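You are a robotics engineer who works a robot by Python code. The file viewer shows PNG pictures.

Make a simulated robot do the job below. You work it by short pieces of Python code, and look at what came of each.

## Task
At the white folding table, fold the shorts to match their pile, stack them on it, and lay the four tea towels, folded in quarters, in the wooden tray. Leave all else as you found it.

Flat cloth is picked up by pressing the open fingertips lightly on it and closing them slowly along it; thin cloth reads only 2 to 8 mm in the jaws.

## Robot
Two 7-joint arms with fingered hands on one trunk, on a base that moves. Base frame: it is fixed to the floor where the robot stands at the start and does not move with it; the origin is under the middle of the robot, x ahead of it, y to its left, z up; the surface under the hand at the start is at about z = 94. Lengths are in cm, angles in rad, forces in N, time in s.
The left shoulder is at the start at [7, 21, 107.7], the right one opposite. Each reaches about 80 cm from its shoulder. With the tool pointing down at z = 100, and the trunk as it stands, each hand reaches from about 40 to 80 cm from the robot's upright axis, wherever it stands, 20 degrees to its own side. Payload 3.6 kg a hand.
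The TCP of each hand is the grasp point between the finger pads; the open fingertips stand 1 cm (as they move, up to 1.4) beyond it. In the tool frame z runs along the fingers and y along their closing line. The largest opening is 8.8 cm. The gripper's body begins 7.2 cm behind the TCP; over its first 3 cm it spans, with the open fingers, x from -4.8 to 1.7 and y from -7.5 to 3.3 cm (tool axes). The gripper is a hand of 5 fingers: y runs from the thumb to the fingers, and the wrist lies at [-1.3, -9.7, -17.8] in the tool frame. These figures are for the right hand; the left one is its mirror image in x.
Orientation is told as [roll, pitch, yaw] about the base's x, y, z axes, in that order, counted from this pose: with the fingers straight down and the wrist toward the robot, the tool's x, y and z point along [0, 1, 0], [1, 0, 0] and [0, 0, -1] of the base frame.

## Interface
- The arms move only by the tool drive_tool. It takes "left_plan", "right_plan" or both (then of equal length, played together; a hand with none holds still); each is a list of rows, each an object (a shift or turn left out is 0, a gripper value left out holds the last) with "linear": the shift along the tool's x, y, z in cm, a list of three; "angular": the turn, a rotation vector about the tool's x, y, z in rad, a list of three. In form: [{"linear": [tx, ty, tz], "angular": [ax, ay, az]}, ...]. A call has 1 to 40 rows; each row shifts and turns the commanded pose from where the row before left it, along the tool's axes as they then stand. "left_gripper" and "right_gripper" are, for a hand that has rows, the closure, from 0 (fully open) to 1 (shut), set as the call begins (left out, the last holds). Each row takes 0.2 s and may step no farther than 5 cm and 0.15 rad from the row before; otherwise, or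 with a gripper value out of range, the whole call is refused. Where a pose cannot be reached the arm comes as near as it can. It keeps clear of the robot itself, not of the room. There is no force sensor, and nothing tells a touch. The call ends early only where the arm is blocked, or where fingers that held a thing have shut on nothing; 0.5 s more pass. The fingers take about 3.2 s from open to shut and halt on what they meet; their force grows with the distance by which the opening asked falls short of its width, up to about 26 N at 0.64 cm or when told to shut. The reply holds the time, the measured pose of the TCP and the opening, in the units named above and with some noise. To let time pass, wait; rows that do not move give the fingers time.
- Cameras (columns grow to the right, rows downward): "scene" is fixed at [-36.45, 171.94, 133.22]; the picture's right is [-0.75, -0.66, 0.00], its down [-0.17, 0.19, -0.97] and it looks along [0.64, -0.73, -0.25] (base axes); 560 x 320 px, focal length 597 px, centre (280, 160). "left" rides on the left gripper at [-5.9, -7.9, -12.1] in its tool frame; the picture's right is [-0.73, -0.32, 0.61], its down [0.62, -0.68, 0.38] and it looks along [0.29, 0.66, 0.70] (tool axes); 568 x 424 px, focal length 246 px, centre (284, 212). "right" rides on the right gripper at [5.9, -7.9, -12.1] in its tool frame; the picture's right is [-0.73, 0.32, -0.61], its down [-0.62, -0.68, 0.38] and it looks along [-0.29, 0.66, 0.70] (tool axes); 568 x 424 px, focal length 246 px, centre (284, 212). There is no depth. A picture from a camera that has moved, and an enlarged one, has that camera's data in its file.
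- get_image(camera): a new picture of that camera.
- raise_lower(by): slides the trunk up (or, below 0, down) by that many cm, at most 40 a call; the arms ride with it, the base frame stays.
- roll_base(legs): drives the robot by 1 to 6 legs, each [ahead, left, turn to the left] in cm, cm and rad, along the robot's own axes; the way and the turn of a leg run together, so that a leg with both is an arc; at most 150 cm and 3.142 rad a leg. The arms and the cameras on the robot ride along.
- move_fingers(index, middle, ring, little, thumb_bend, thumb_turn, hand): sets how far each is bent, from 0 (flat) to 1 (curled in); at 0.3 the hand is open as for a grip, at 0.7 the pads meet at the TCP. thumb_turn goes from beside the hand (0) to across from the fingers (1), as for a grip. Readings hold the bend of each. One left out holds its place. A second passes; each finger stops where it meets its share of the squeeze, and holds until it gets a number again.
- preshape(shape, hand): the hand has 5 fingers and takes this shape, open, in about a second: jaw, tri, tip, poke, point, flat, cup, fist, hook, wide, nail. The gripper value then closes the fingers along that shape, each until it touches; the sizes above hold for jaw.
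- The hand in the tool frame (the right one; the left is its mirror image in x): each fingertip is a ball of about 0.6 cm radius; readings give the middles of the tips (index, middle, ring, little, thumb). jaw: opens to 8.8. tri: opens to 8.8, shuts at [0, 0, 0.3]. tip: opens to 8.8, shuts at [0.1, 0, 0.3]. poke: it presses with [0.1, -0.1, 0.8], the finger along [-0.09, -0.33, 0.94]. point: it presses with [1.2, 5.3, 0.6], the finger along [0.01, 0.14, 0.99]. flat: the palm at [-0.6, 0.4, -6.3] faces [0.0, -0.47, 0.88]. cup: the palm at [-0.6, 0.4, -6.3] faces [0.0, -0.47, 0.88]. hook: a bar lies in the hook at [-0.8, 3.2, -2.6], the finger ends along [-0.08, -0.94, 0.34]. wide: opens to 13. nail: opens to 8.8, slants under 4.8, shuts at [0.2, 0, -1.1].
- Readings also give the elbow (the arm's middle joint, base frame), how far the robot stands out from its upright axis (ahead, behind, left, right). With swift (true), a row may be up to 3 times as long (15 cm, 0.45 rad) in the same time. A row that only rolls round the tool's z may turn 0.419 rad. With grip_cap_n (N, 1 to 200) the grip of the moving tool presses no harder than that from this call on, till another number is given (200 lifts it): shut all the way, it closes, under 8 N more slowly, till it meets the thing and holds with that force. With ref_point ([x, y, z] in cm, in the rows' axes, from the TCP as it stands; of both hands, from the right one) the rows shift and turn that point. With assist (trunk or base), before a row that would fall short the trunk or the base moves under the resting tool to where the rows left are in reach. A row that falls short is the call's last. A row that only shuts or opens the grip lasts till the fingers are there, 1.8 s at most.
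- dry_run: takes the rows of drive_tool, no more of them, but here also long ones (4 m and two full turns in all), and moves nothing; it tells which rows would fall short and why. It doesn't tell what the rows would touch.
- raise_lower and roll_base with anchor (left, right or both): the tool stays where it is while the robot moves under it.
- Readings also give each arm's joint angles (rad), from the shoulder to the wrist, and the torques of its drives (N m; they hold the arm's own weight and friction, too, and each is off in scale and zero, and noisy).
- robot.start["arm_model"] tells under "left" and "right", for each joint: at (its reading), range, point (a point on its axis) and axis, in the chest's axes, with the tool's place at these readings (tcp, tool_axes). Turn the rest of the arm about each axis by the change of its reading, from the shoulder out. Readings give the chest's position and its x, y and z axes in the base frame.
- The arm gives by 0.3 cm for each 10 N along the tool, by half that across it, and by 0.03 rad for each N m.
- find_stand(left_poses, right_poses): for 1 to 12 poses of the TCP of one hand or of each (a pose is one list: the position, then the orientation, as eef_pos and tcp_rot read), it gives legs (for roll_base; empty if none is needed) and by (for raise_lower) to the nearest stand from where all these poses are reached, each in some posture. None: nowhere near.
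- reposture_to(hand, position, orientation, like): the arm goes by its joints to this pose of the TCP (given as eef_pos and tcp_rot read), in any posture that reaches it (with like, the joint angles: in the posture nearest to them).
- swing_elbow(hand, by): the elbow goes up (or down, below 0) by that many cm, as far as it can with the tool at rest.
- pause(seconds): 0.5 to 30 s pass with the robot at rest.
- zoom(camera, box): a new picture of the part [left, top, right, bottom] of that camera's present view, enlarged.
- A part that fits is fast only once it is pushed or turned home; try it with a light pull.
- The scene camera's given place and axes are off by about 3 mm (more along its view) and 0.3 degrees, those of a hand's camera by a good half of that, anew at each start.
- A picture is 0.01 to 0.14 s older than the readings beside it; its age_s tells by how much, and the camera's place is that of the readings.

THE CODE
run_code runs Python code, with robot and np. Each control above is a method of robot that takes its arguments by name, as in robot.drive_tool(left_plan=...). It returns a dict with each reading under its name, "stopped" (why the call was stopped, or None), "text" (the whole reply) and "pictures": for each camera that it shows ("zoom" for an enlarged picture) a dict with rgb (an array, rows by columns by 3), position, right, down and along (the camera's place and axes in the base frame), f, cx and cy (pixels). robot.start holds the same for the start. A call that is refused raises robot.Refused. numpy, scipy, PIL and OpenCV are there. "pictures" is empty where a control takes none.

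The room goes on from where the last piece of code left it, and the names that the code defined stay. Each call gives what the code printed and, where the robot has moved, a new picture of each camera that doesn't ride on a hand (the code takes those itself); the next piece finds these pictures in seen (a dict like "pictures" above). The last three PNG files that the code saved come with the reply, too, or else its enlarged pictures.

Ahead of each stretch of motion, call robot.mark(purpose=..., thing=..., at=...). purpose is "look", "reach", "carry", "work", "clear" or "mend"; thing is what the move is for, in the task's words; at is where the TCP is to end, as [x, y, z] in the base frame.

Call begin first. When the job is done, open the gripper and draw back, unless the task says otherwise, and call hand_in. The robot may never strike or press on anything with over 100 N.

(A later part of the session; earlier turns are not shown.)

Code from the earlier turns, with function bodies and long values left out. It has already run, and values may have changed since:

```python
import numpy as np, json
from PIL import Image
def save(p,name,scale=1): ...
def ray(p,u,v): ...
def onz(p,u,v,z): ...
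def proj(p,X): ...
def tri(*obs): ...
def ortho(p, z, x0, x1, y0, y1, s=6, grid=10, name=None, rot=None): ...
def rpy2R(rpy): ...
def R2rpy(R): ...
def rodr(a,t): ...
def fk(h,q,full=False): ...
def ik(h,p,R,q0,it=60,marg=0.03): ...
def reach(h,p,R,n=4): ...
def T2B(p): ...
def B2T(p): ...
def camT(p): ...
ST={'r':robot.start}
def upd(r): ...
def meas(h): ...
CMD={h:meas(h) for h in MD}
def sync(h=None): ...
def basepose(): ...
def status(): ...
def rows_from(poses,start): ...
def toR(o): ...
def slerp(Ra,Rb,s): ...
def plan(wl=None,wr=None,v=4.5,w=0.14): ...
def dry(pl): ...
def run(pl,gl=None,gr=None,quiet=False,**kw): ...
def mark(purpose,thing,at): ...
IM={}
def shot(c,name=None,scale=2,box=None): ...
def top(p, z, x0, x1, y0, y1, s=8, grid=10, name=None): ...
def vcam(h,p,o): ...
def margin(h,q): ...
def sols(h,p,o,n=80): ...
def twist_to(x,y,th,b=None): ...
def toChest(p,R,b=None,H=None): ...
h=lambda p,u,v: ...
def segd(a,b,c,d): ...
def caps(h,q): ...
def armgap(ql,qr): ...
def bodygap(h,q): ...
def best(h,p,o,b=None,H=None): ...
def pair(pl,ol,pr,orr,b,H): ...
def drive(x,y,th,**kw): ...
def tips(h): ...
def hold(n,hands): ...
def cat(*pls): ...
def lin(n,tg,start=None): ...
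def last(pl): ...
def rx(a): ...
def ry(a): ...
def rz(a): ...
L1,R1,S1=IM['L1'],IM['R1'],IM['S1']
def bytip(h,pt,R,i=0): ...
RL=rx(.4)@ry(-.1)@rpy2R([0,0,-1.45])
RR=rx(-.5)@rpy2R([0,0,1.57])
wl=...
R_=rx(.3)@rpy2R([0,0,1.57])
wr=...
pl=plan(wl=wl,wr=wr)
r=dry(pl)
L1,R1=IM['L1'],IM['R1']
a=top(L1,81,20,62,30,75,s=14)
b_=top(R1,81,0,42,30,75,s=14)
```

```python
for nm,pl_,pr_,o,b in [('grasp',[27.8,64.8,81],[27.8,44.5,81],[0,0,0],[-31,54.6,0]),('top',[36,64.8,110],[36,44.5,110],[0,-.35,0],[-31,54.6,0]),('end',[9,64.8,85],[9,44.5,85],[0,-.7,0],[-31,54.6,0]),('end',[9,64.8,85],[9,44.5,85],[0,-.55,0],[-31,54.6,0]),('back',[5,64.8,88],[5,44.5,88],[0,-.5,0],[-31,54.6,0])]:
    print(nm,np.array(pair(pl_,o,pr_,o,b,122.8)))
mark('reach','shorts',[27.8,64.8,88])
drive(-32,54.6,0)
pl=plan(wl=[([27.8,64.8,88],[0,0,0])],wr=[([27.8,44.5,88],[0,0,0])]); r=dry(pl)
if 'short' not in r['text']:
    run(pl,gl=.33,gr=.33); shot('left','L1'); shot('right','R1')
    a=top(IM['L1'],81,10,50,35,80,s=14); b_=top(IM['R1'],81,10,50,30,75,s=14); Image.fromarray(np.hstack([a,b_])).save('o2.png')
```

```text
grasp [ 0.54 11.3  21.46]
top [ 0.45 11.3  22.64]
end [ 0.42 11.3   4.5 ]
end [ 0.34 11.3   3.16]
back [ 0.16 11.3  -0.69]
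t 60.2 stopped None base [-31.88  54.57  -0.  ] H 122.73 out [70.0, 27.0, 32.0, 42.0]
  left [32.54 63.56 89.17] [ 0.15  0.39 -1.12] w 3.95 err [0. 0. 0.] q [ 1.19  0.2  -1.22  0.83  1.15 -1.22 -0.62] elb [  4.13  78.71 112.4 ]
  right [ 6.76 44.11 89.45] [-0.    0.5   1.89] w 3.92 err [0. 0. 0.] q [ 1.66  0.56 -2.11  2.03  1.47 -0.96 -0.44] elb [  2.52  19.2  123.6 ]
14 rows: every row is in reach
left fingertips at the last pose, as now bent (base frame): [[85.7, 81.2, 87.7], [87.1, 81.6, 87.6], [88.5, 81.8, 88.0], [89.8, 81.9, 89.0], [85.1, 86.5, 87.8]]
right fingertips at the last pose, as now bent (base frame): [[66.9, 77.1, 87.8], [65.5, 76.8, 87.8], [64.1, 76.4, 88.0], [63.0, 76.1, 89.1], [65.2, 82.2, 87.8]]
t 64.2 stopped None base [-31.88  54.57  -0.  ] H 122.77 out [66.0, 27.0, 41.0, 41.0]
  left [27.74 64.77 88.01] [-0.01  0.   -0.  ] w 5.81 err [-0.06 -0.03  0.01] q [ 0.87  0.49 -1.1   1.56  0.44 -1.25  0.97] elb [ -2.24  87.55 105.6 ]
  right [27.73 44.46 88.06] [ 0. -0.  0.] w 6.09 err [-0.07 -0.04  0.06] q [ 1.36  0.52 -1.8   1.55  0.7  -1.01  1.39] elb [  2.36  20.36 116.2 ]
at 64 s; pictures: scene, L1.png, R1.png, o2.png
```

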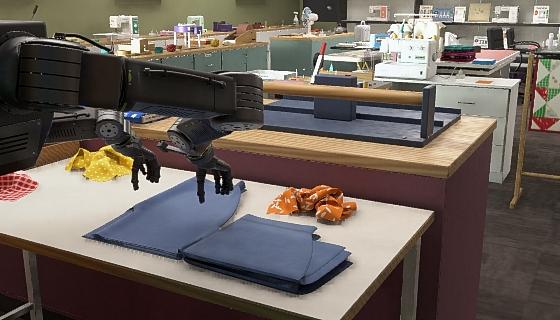

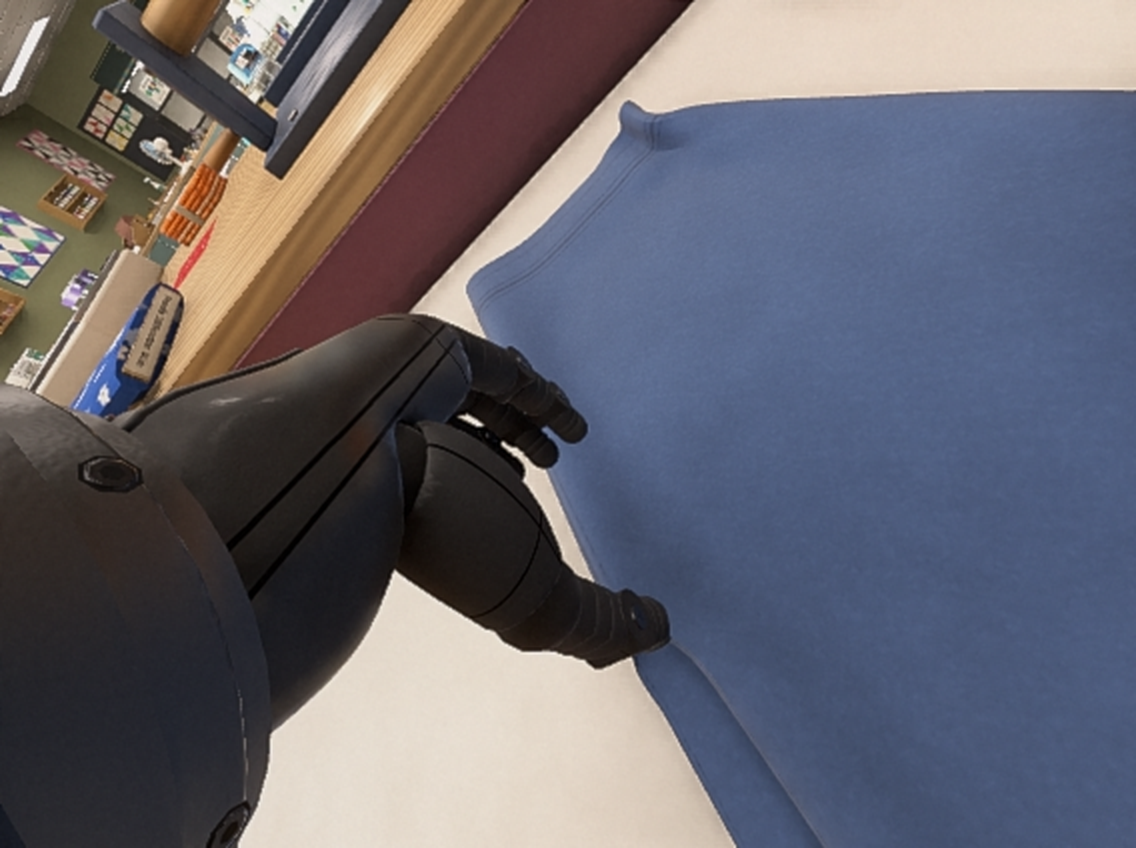

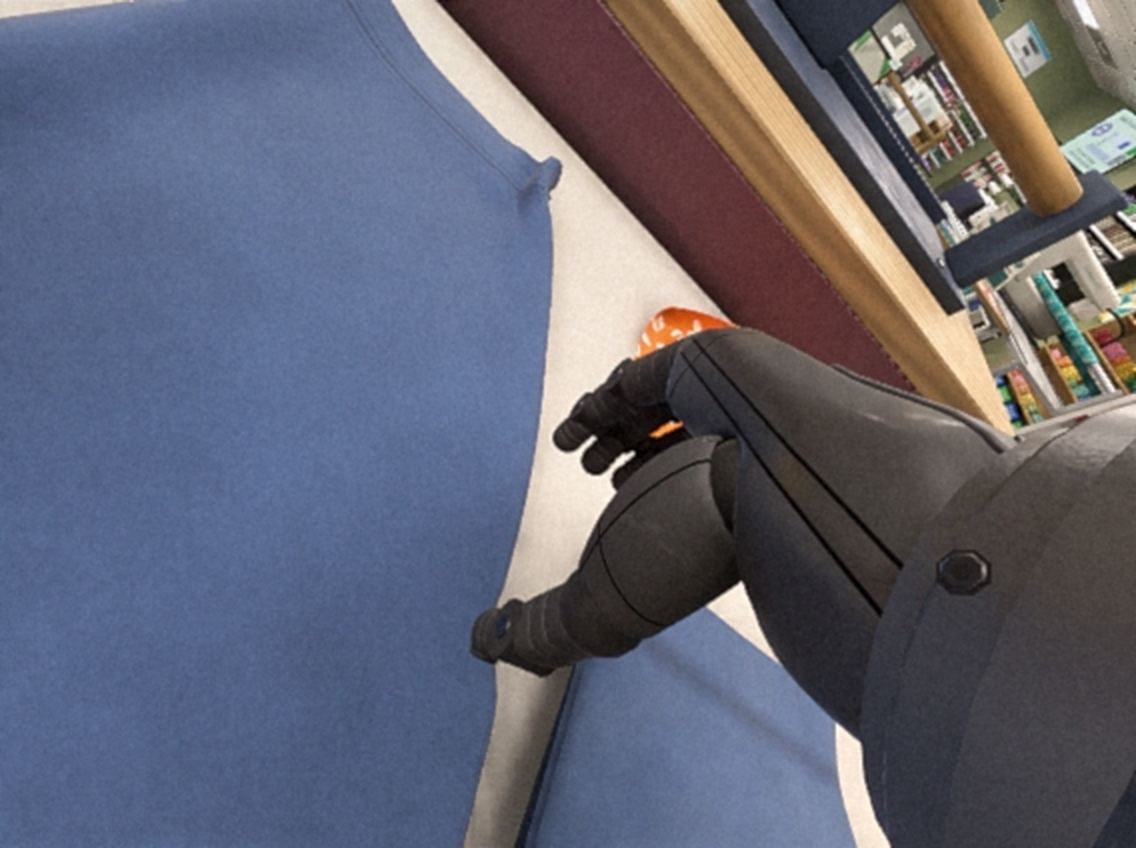

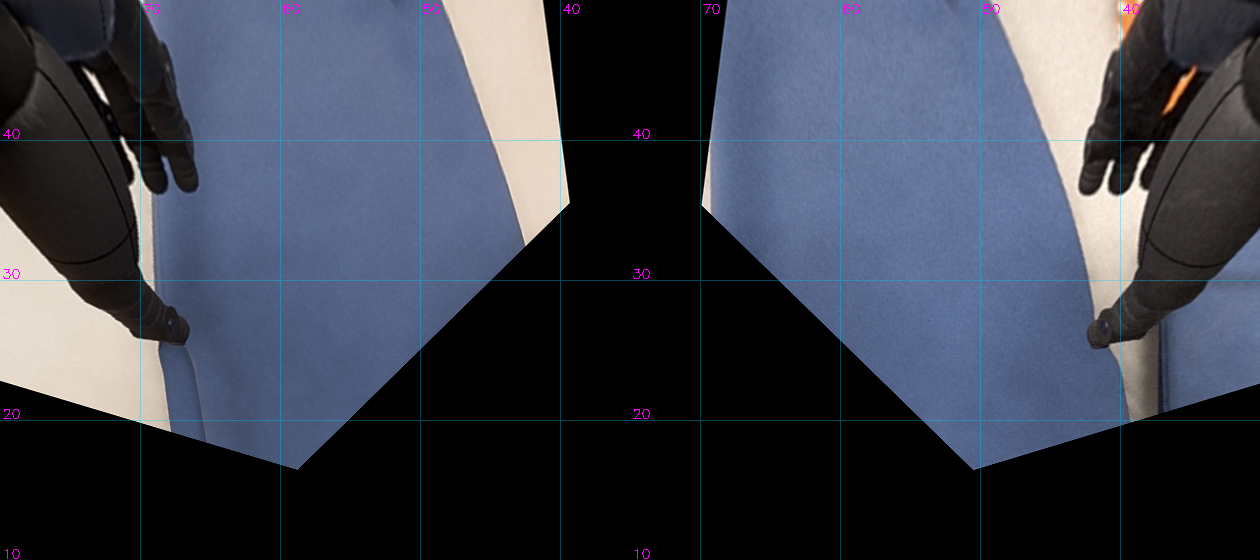

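```python
pl=plan(wl=[([27.8,64.3,82.6],None,3),([27.8,64.3,81.0],None,.6)],wr=[([27.8,44.6,82.6],None,3),([27.8,44.6,81.0],None,.6)])
mark('reach','shorts',[27.8,64.3,81]); run(pl)
mark('work','shorts',[27.8,64.3,81]); run(hold(13,['left','right']),gl=1,gr=1)
print(tips('left'),tips('right'),ST['r']['left_bend'],ST['r']['right_bend'])
shot('left','L1'); shot('right','R1'); shot('scene','S1',2,[60,140,280,270])
```

```text
t 65.8 stopped None base [-31.89  54.58  -0.  ] H 122.81 out [66.0, 27.0, 39.0, 39.0]
  left [27.77 64.26 81.34] [ 0.   -0.01  0.  ] w 5.81 err [-0.03 -0.04  0.34] q [ 0.79  0.42 -1.13  1.39  0.34 -1.09  0.99] elb [ -3.2   85.51 103.2 ]
  right [27.74 44.59 81.36] [ 0. -0.  0.] w 5.04 err [-0.06 -0.01  0.36] q [ 1.23  0.45 -1.84  1.38  0.59 -0.89  1.43] elb [  2.1   22.46 112.5 ]
t 71.4 stopped None base [-31.88  54.57  -0.  ] H 122.79 out [64.0, 27.0, 39.0, 39.0]
  left [27.75 64.17 81.44] [-0.   -0.01 -0.  ] w 0.0 err [-0.05 -0.13  0.44] q [ 0.79  0.42 -1.13  1.39  0.34 -1.09  0.99] elb [ -3.2   85.51 103.2 ]
  right [27.8  44.56 81.44] [ 0.   -0.01  0.  ] w 0.88 err [-0.   -0.04  0.44] q [ 1.23  0.45 -1.83  1.38  0.59 -0.89  1.44] elb [  2.1   22.46 112.5 ]
[[28.07 63.71 81.  ]
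 [27.92 65.21 81.04]
 [27.77 66.53 81.43]
 [27.76 67.8  82.43]
 [26.51 64.12 81.11]] [[29.12 45.12 81.05]
 [28.89 43.67 81.08]
 [28.35 42.19 81.35]
 [28.33 41.12 82.42]
 [27.5  44.87 81.58]] [0.7, 0.71, 0.71, 0.72, 0.65, 1.0] [0.62, 0.66, 0.7, 0.71, 0.67, 1.0]
at 71 s; pictures: scene, L1.png, R1.png, S1.png
```

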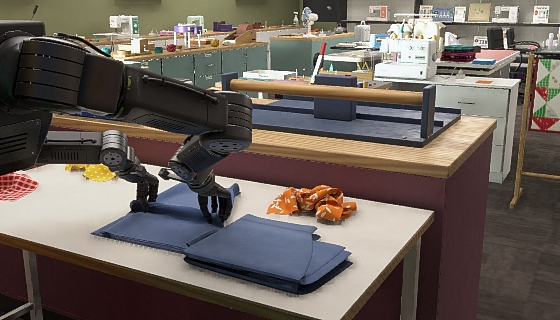

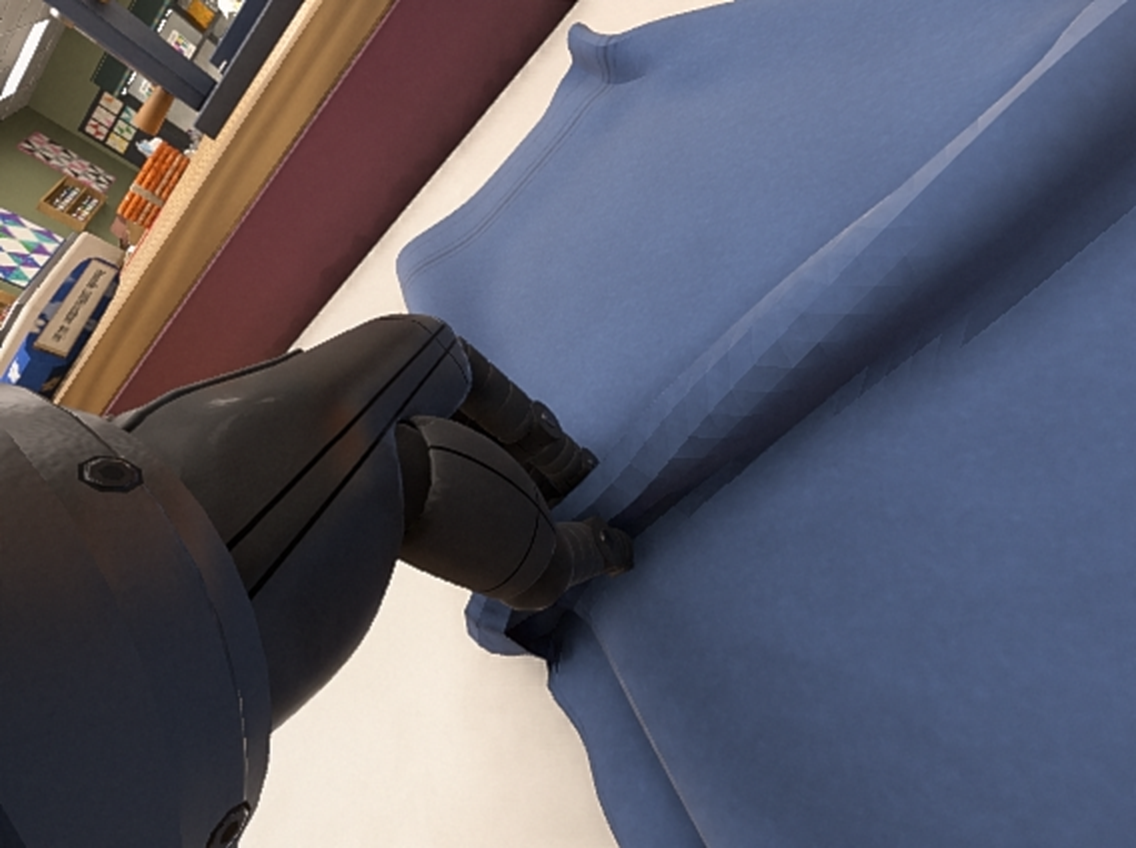

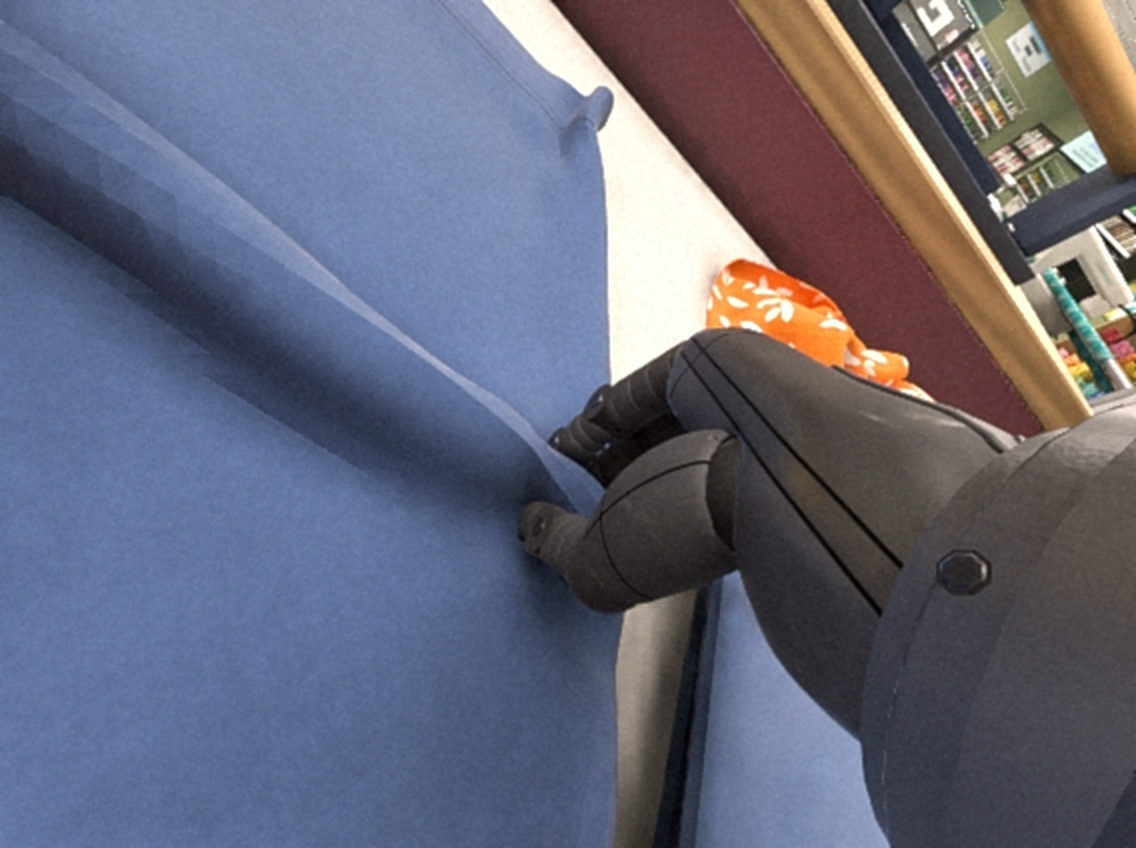

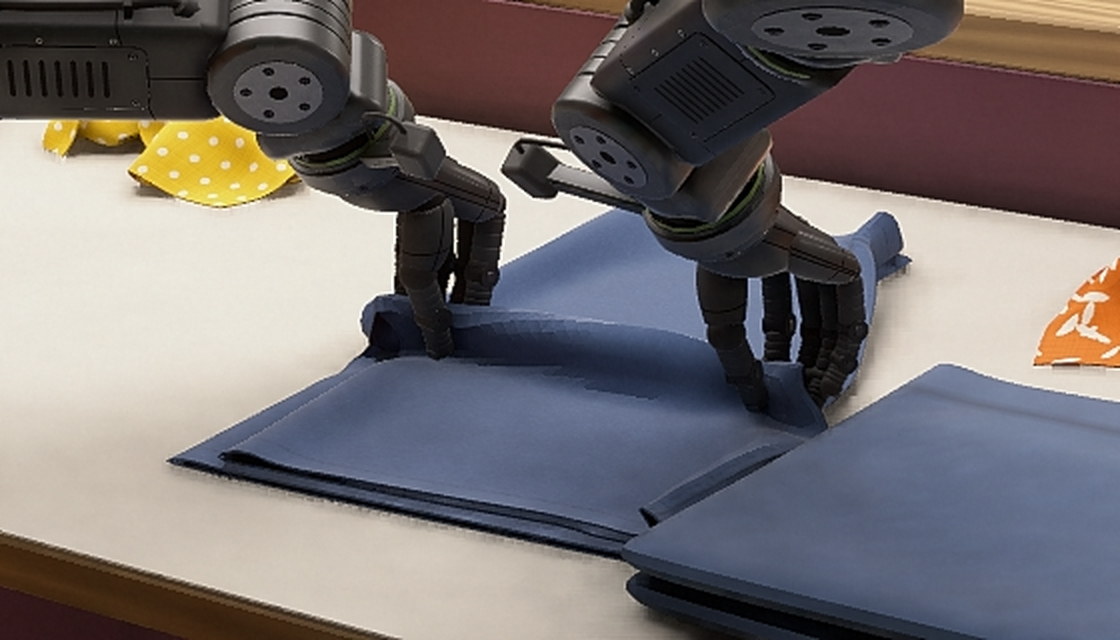

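```python
pl=plan(wl=[([28,64.3,84],None,1),([30,64.3,91],[0,-.1,0],2)],wr=[([28,44.6,84],None,1),([30,44.6,91],[0,-.1,0],2)])
mark('carry','shorts',[30,64.3,91]); run(pl)
shot('left','L1'); shot('right','R1'); shot('scene','S1',2,[60,120,300,270])
```

```text
t 73.6 stopped None base [-31.88  54.57  -0.  ] H 122.78 out [66.0, 27.0, 40.0, 41.0]
  left [29.95 64.31 91.07] [-0.   -0.09 -0.  ] w 0.0 err [-0.05  0.01  0.07] q [ 0.9   0.48 -1.08  1.57  0.38 -1.24  0.98] elb [ -1.5   87.19 106.3 ]
  right [29.94 44.59 91.08] [-0.  -0.1  0. ] w 0.49 err [-0.06 -0.01  0.08] q [ 1.39  0.53 -1.79  1.57  0.63 -1.01  1.42] elb [  2.55  20.32 117.2 ]
at 74 s; pictures: scene, L1.png, R1.png, S1.png
```

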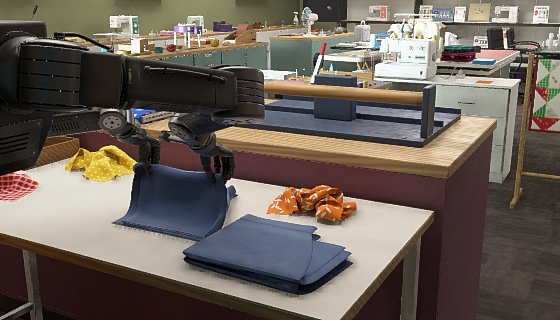

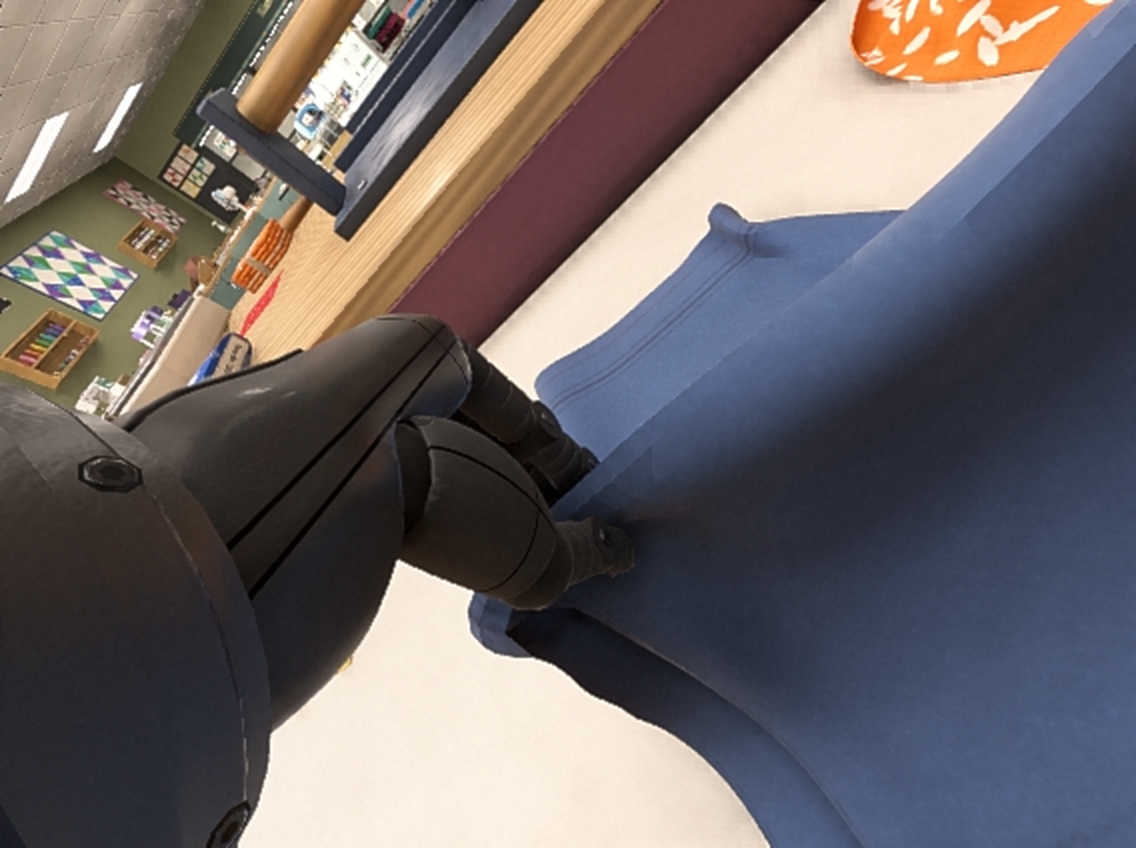

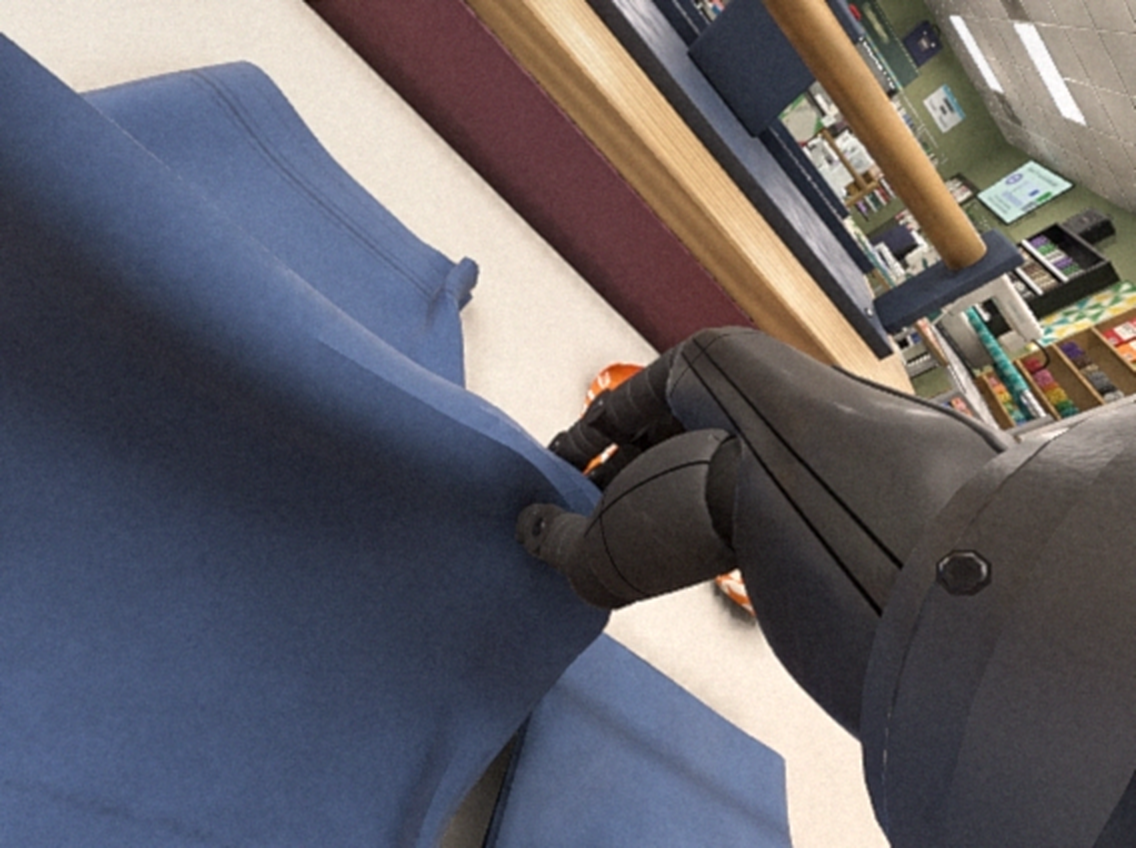

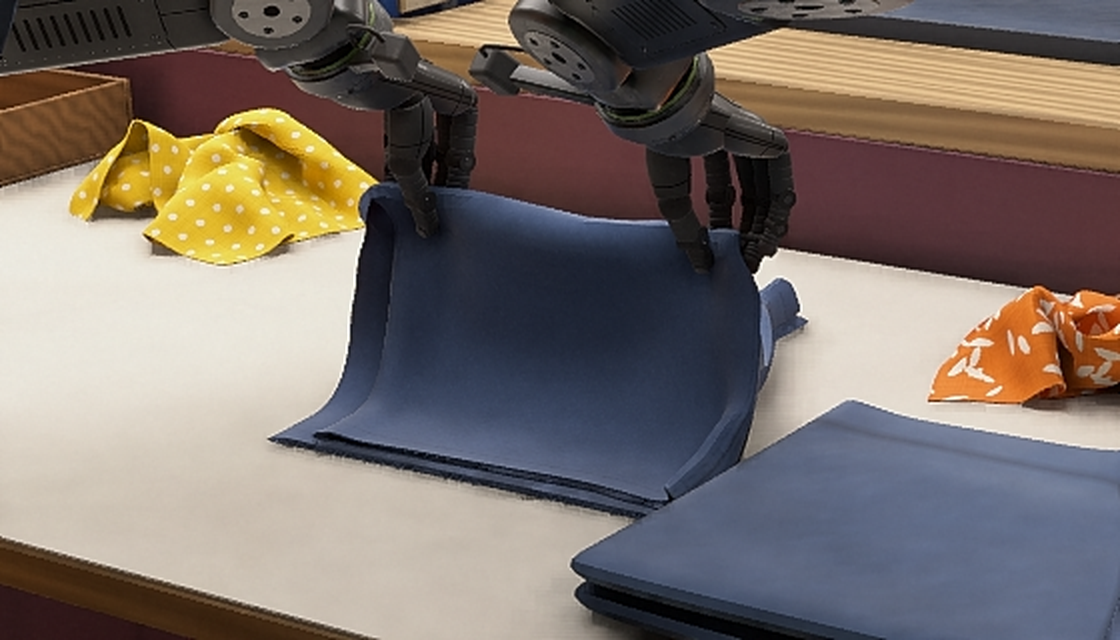

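```python
pl=plan(wl=[([36,64.3,110],[0,-.35,0],3)],wr=[([36,44.6,110],[0,-.35,0],3)])
mark('carry','shorts',[36,33,110])
if run(pl):
    shot('scene','S2',2,[60,90,340,270])
    drive(-32,23.3,0)
    shot('left','L1'); shot('right','R1'); shot('scene','S1',2,[130,90,430,300])
```

```text
t 75.6 stopped None base [-31.88  54.57  -0.  ] H 122.81 out [71.0, 27.0, 40.0, 41.0]
  left [ 35.93  64.24 110.02] [-0.   -0.35  0.  ] w 0.0 err [-0.07 -0.06  0.02] q [ 1.19  0.45 -0.99  1.59  0.41 -1.33  0.91] elb [  2.55  86.52 113.6 ]
  right [ 35.92  44.59 110.09] [-0.   -0.35  0.  ] w 0.45 err [-0.08 -0.01  0.09] q [ 1.66  0.55 -1.67  1.58  0.7  -1.09  1.31] elb [  2.76  19.87 125.1 ]
t 78.3 stopped None base [-31.78  22.94  -0.  ] H 122.81 out [71.0, 27.0, 40.0, 41.0]
  left [ 35.8   33.52 109.96] [-0.01 -0.35  0.01] w 0.0 err [0. 0. 0.] q [ 1.19  0.45 -1.    1.59  0.41 -1.33  0.91] elb [  2.28  55.47 113.6 ]
  right [ 35.84  13.87 110.09] [-0.   -0.35  0.  ] w 0.45 err [0. 0. 0.] q [ 1.66  0.54 -1.67  1.58  0.7  -1.09  1.31] elb [  2.79 -11.24 125.1 ]
at 79 s; pictures: scene, L1.png, R1.png, S1.png
```

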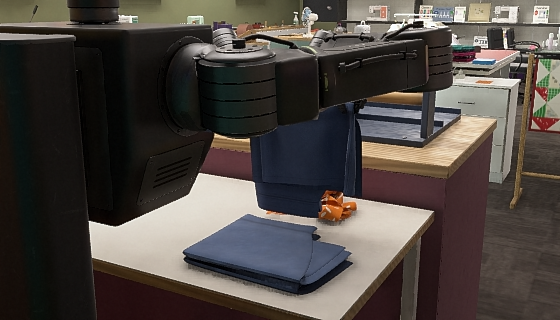

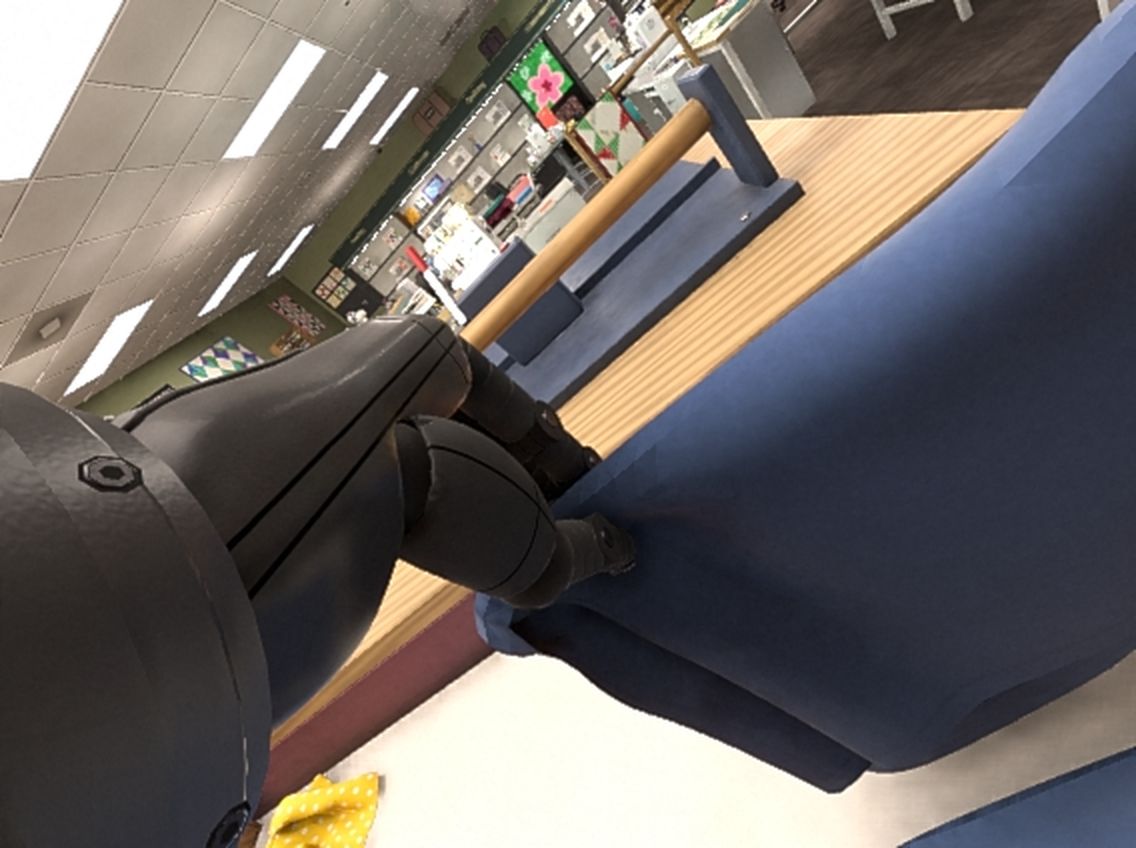

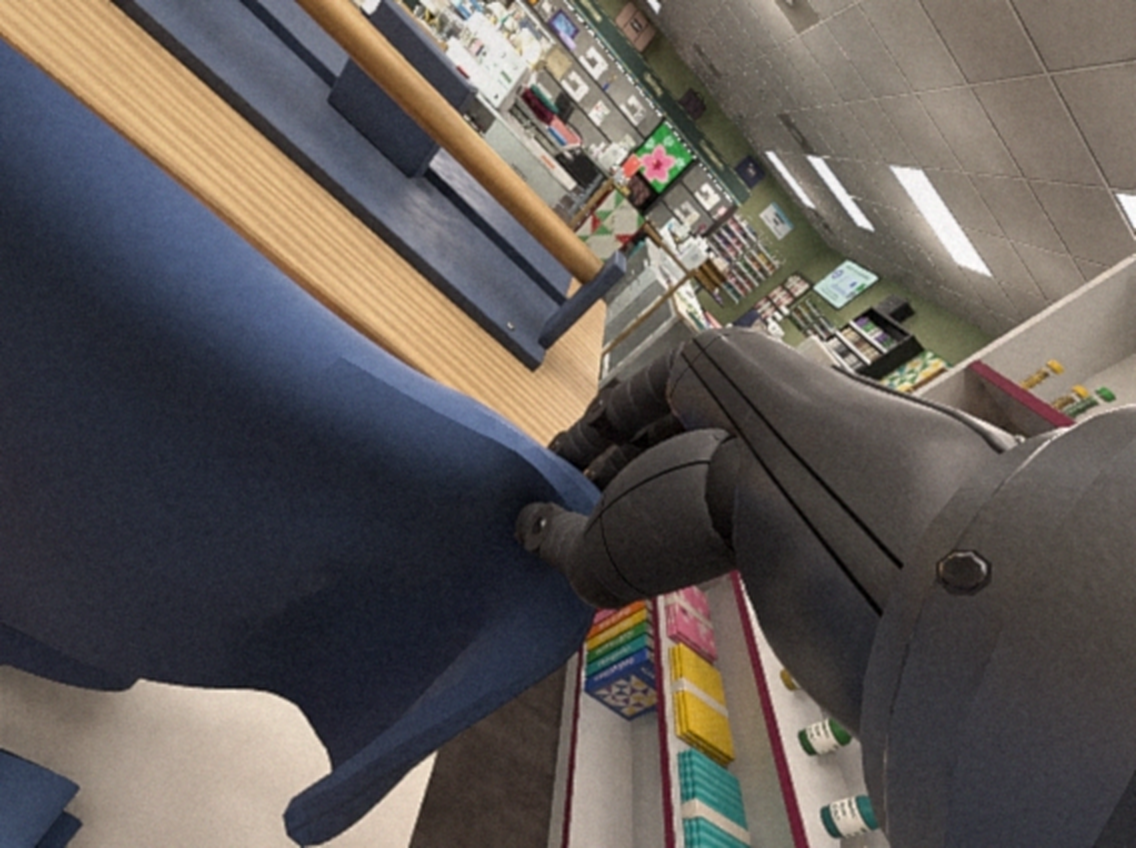

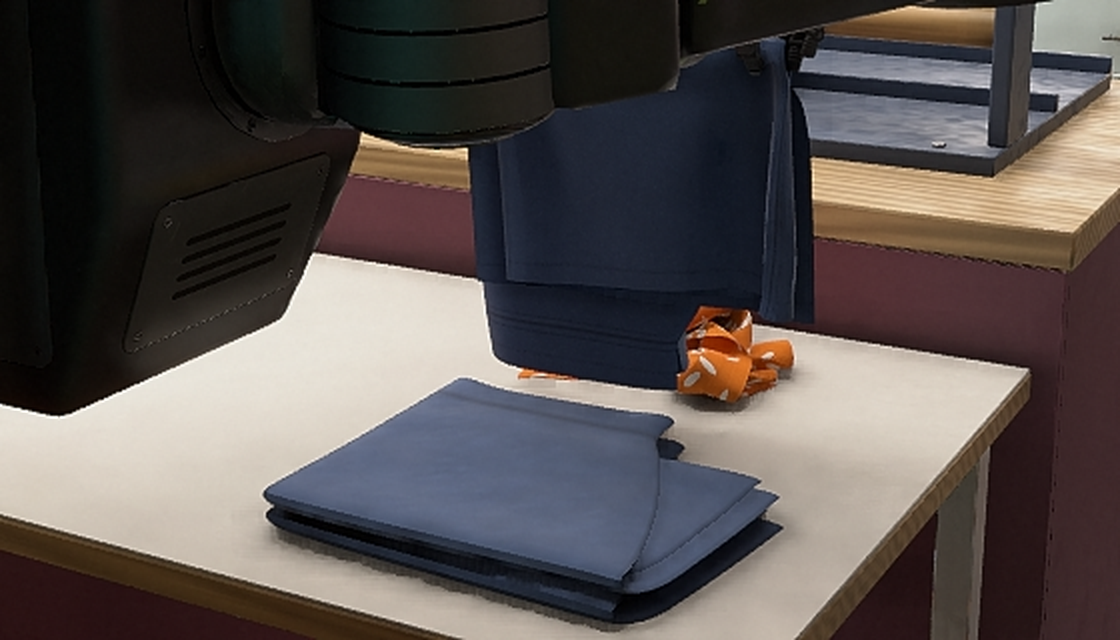

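```python
def both(x,z,pit,v,yl=33.1,yr=13.4): return ([x,yl,z],[0,pit,0],v),([x,yr,z],[0,pit,0],v)
W=[both(35.5,106.5,-.35,2),both(32,103,-.38,2),both(27.5,99.5,-.42,2),both(15,89,-.58,2.2),both(10,85.2,-.65,1.6)]
pl=plan(wl=[w[0] for w in W],wr=[w[1] for w in W]); r=dry(pl)
if 'short' not in r['text']:
    mark('carry','shorts',W[-1][0][0]); run(pl)
    shot('left','L1'); shot('right','R1'); shot('scene','S1',2,[150,170,390,310])
```

```text
20 rows: every row is in reach
left fingertips at the last pose, as now bent (base frame): [[50.3, 93.9, 85.1], [51.8, 94.2, 85.0], [53.1, 94.9, 85.2], [54.1, 95.9, 86.0], [50.5, 95.3, 84.2]]
right fingertips at the last pose, as now bent (base frame): [[32.4, 89.1, 85.5], [30.6, 89.1, 85.4], [29.3, 89.5, 85.2], [27.9, 89.8, 86.2], [31.7, 90.6, 85.0]]
t 86.4 stopped None base [-31.78  22.9   -0.  ] H 122.89 out [44.0, 27.0, 45.0, 46.0]
  left [10.04 32.87 85.33] [ 0.   -0.66 -0.01] w 0.0 err [ 0.04 -0.23  0.13] q [ 0.12  0.65 -1.13  2.09 -0.92 -1.19  1.5 ] elb [-20.43  60.69  97.2 ]
  right [10.04 13.12 85.18] [-0.   -0.65  0.  ] w 0.45 err [ 0.04 -0.28 -0.02] q [ 0.38  0.72 -1.43  2.09 -0.84 -1.35  1.65] elb [-15.21 -15.94  99.9 ]
at 87 s; pictures: scene, L1.png, R1.png, S1.png
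```

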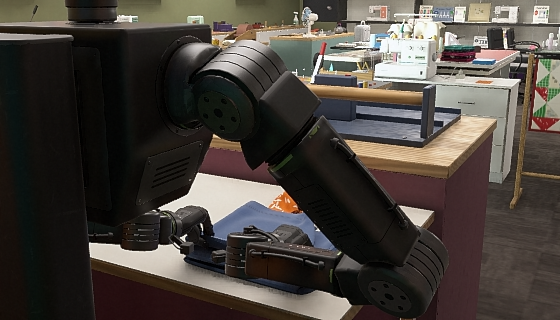

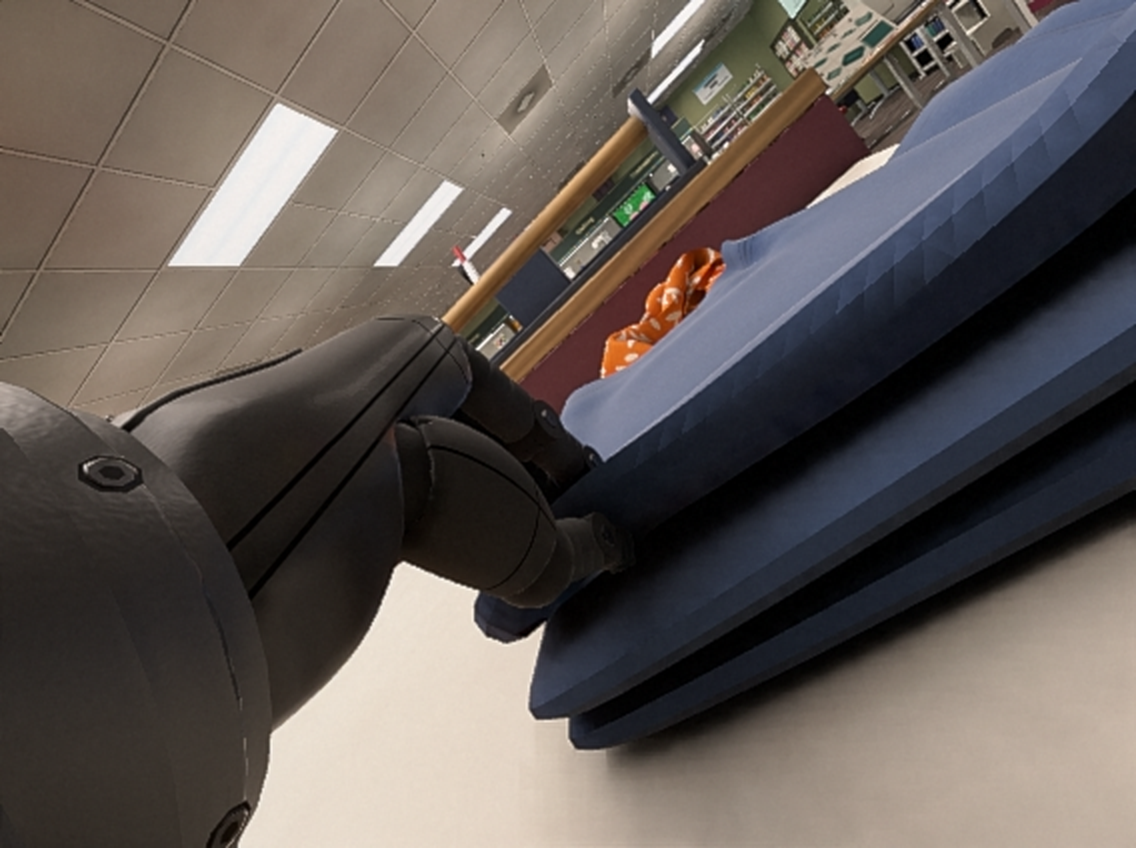

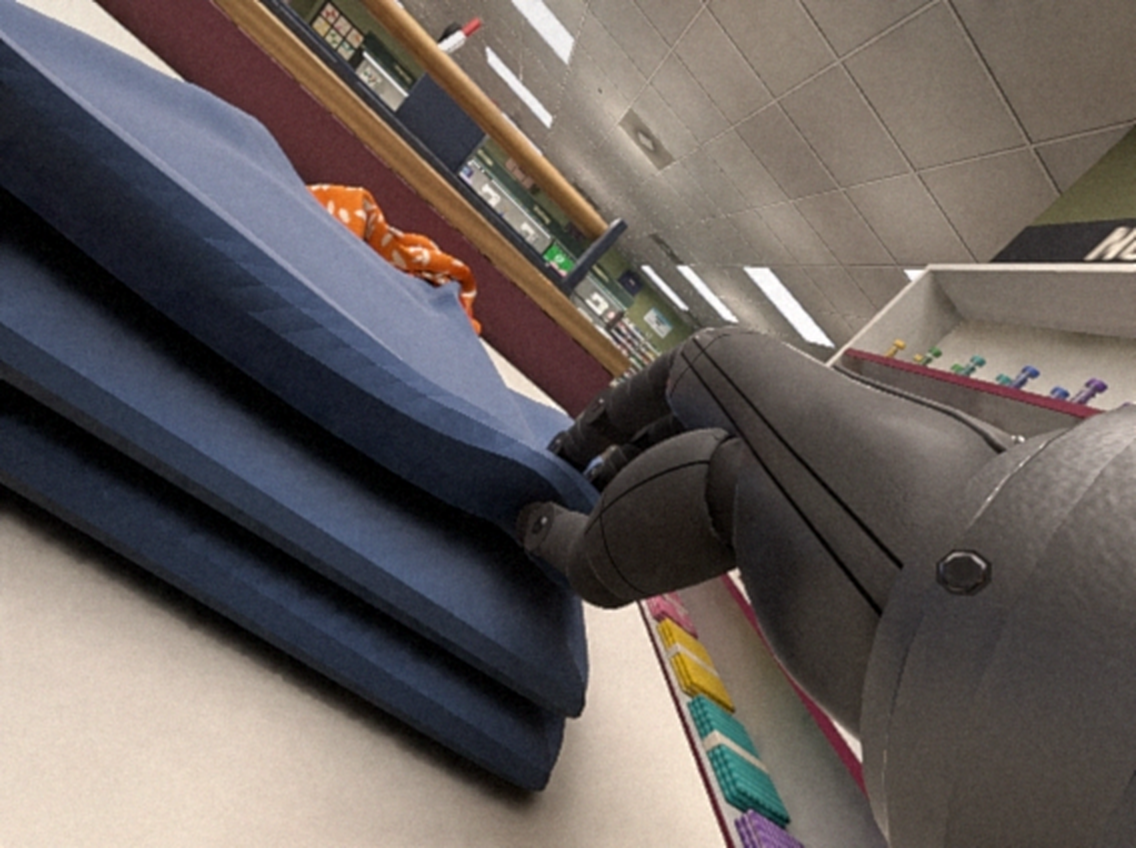

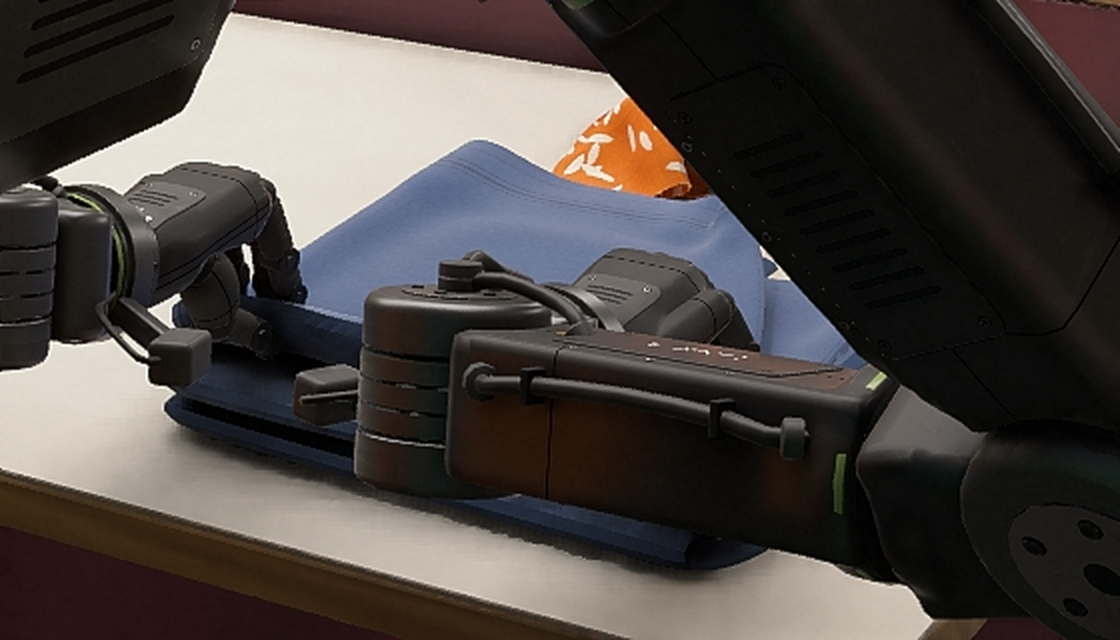

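```python
W=[both(9.2,86.2,-.65,.25),both(7,87.5,-.55,1.2),both(8,92,-.35,2.5)]
pl=plan(wl=[w[0] for w in W],wr=[w[1] for w in W]); r=dry(pl)
if 'short' not in r['text']:
    mark('clear','shorts',W[-1][0][0]); run(pl,gl=.62,gr=.62)
    shot('left','L1'); shot('right','R1'); shot('scene','S1',2,[150,170,390,310])
```

```text
11 rows: every row is in reach
left fingertips at the last pose, as now bent (base frame): [[49.8, 95.9, 91.8], [51.3, 96.2, 91.6], [52.7, 96.8, 91.9], [53.8, 97.6, 92.9], [50.0, 97.5, 91.3]]
right fingertips at the last pose, as now bent (base frame): [[31.9, 91.1, 91.9], [30.2, 91.1, 91.9], [28.9, 91.4, 92.0], [27.5, 91.5, 93.0], [31.3, 92.6, 91.8]]
t 89.9 stopped None base [-31.79  22.9   -0.  ] H 122.82 out [44.0, 27.0, 40.0, 41.0]
  left [ 7.94 32.85 92.03] [ 0.01 -0.35 -0.  ] w 3.39 err [-0.06 -0.25  0.03] q [-0.01  0.46 -0.76  2.42 -0.43 -1.41  0.85] elb [-23.17  56.07  94.5 ]
  right [ 7.9  13.12 91.92] [ 0.   -0.35 -0.  ] w 3.53 err [-0.1  -0.28 -0.08] q [ 0.    0.5  -0.77  2.42 -0.41 -1.41  0.89] elb [-22.71 -10.85  95.  ]
at 90 s; pictures: scene, L1.png, R1.png, S1.png
```

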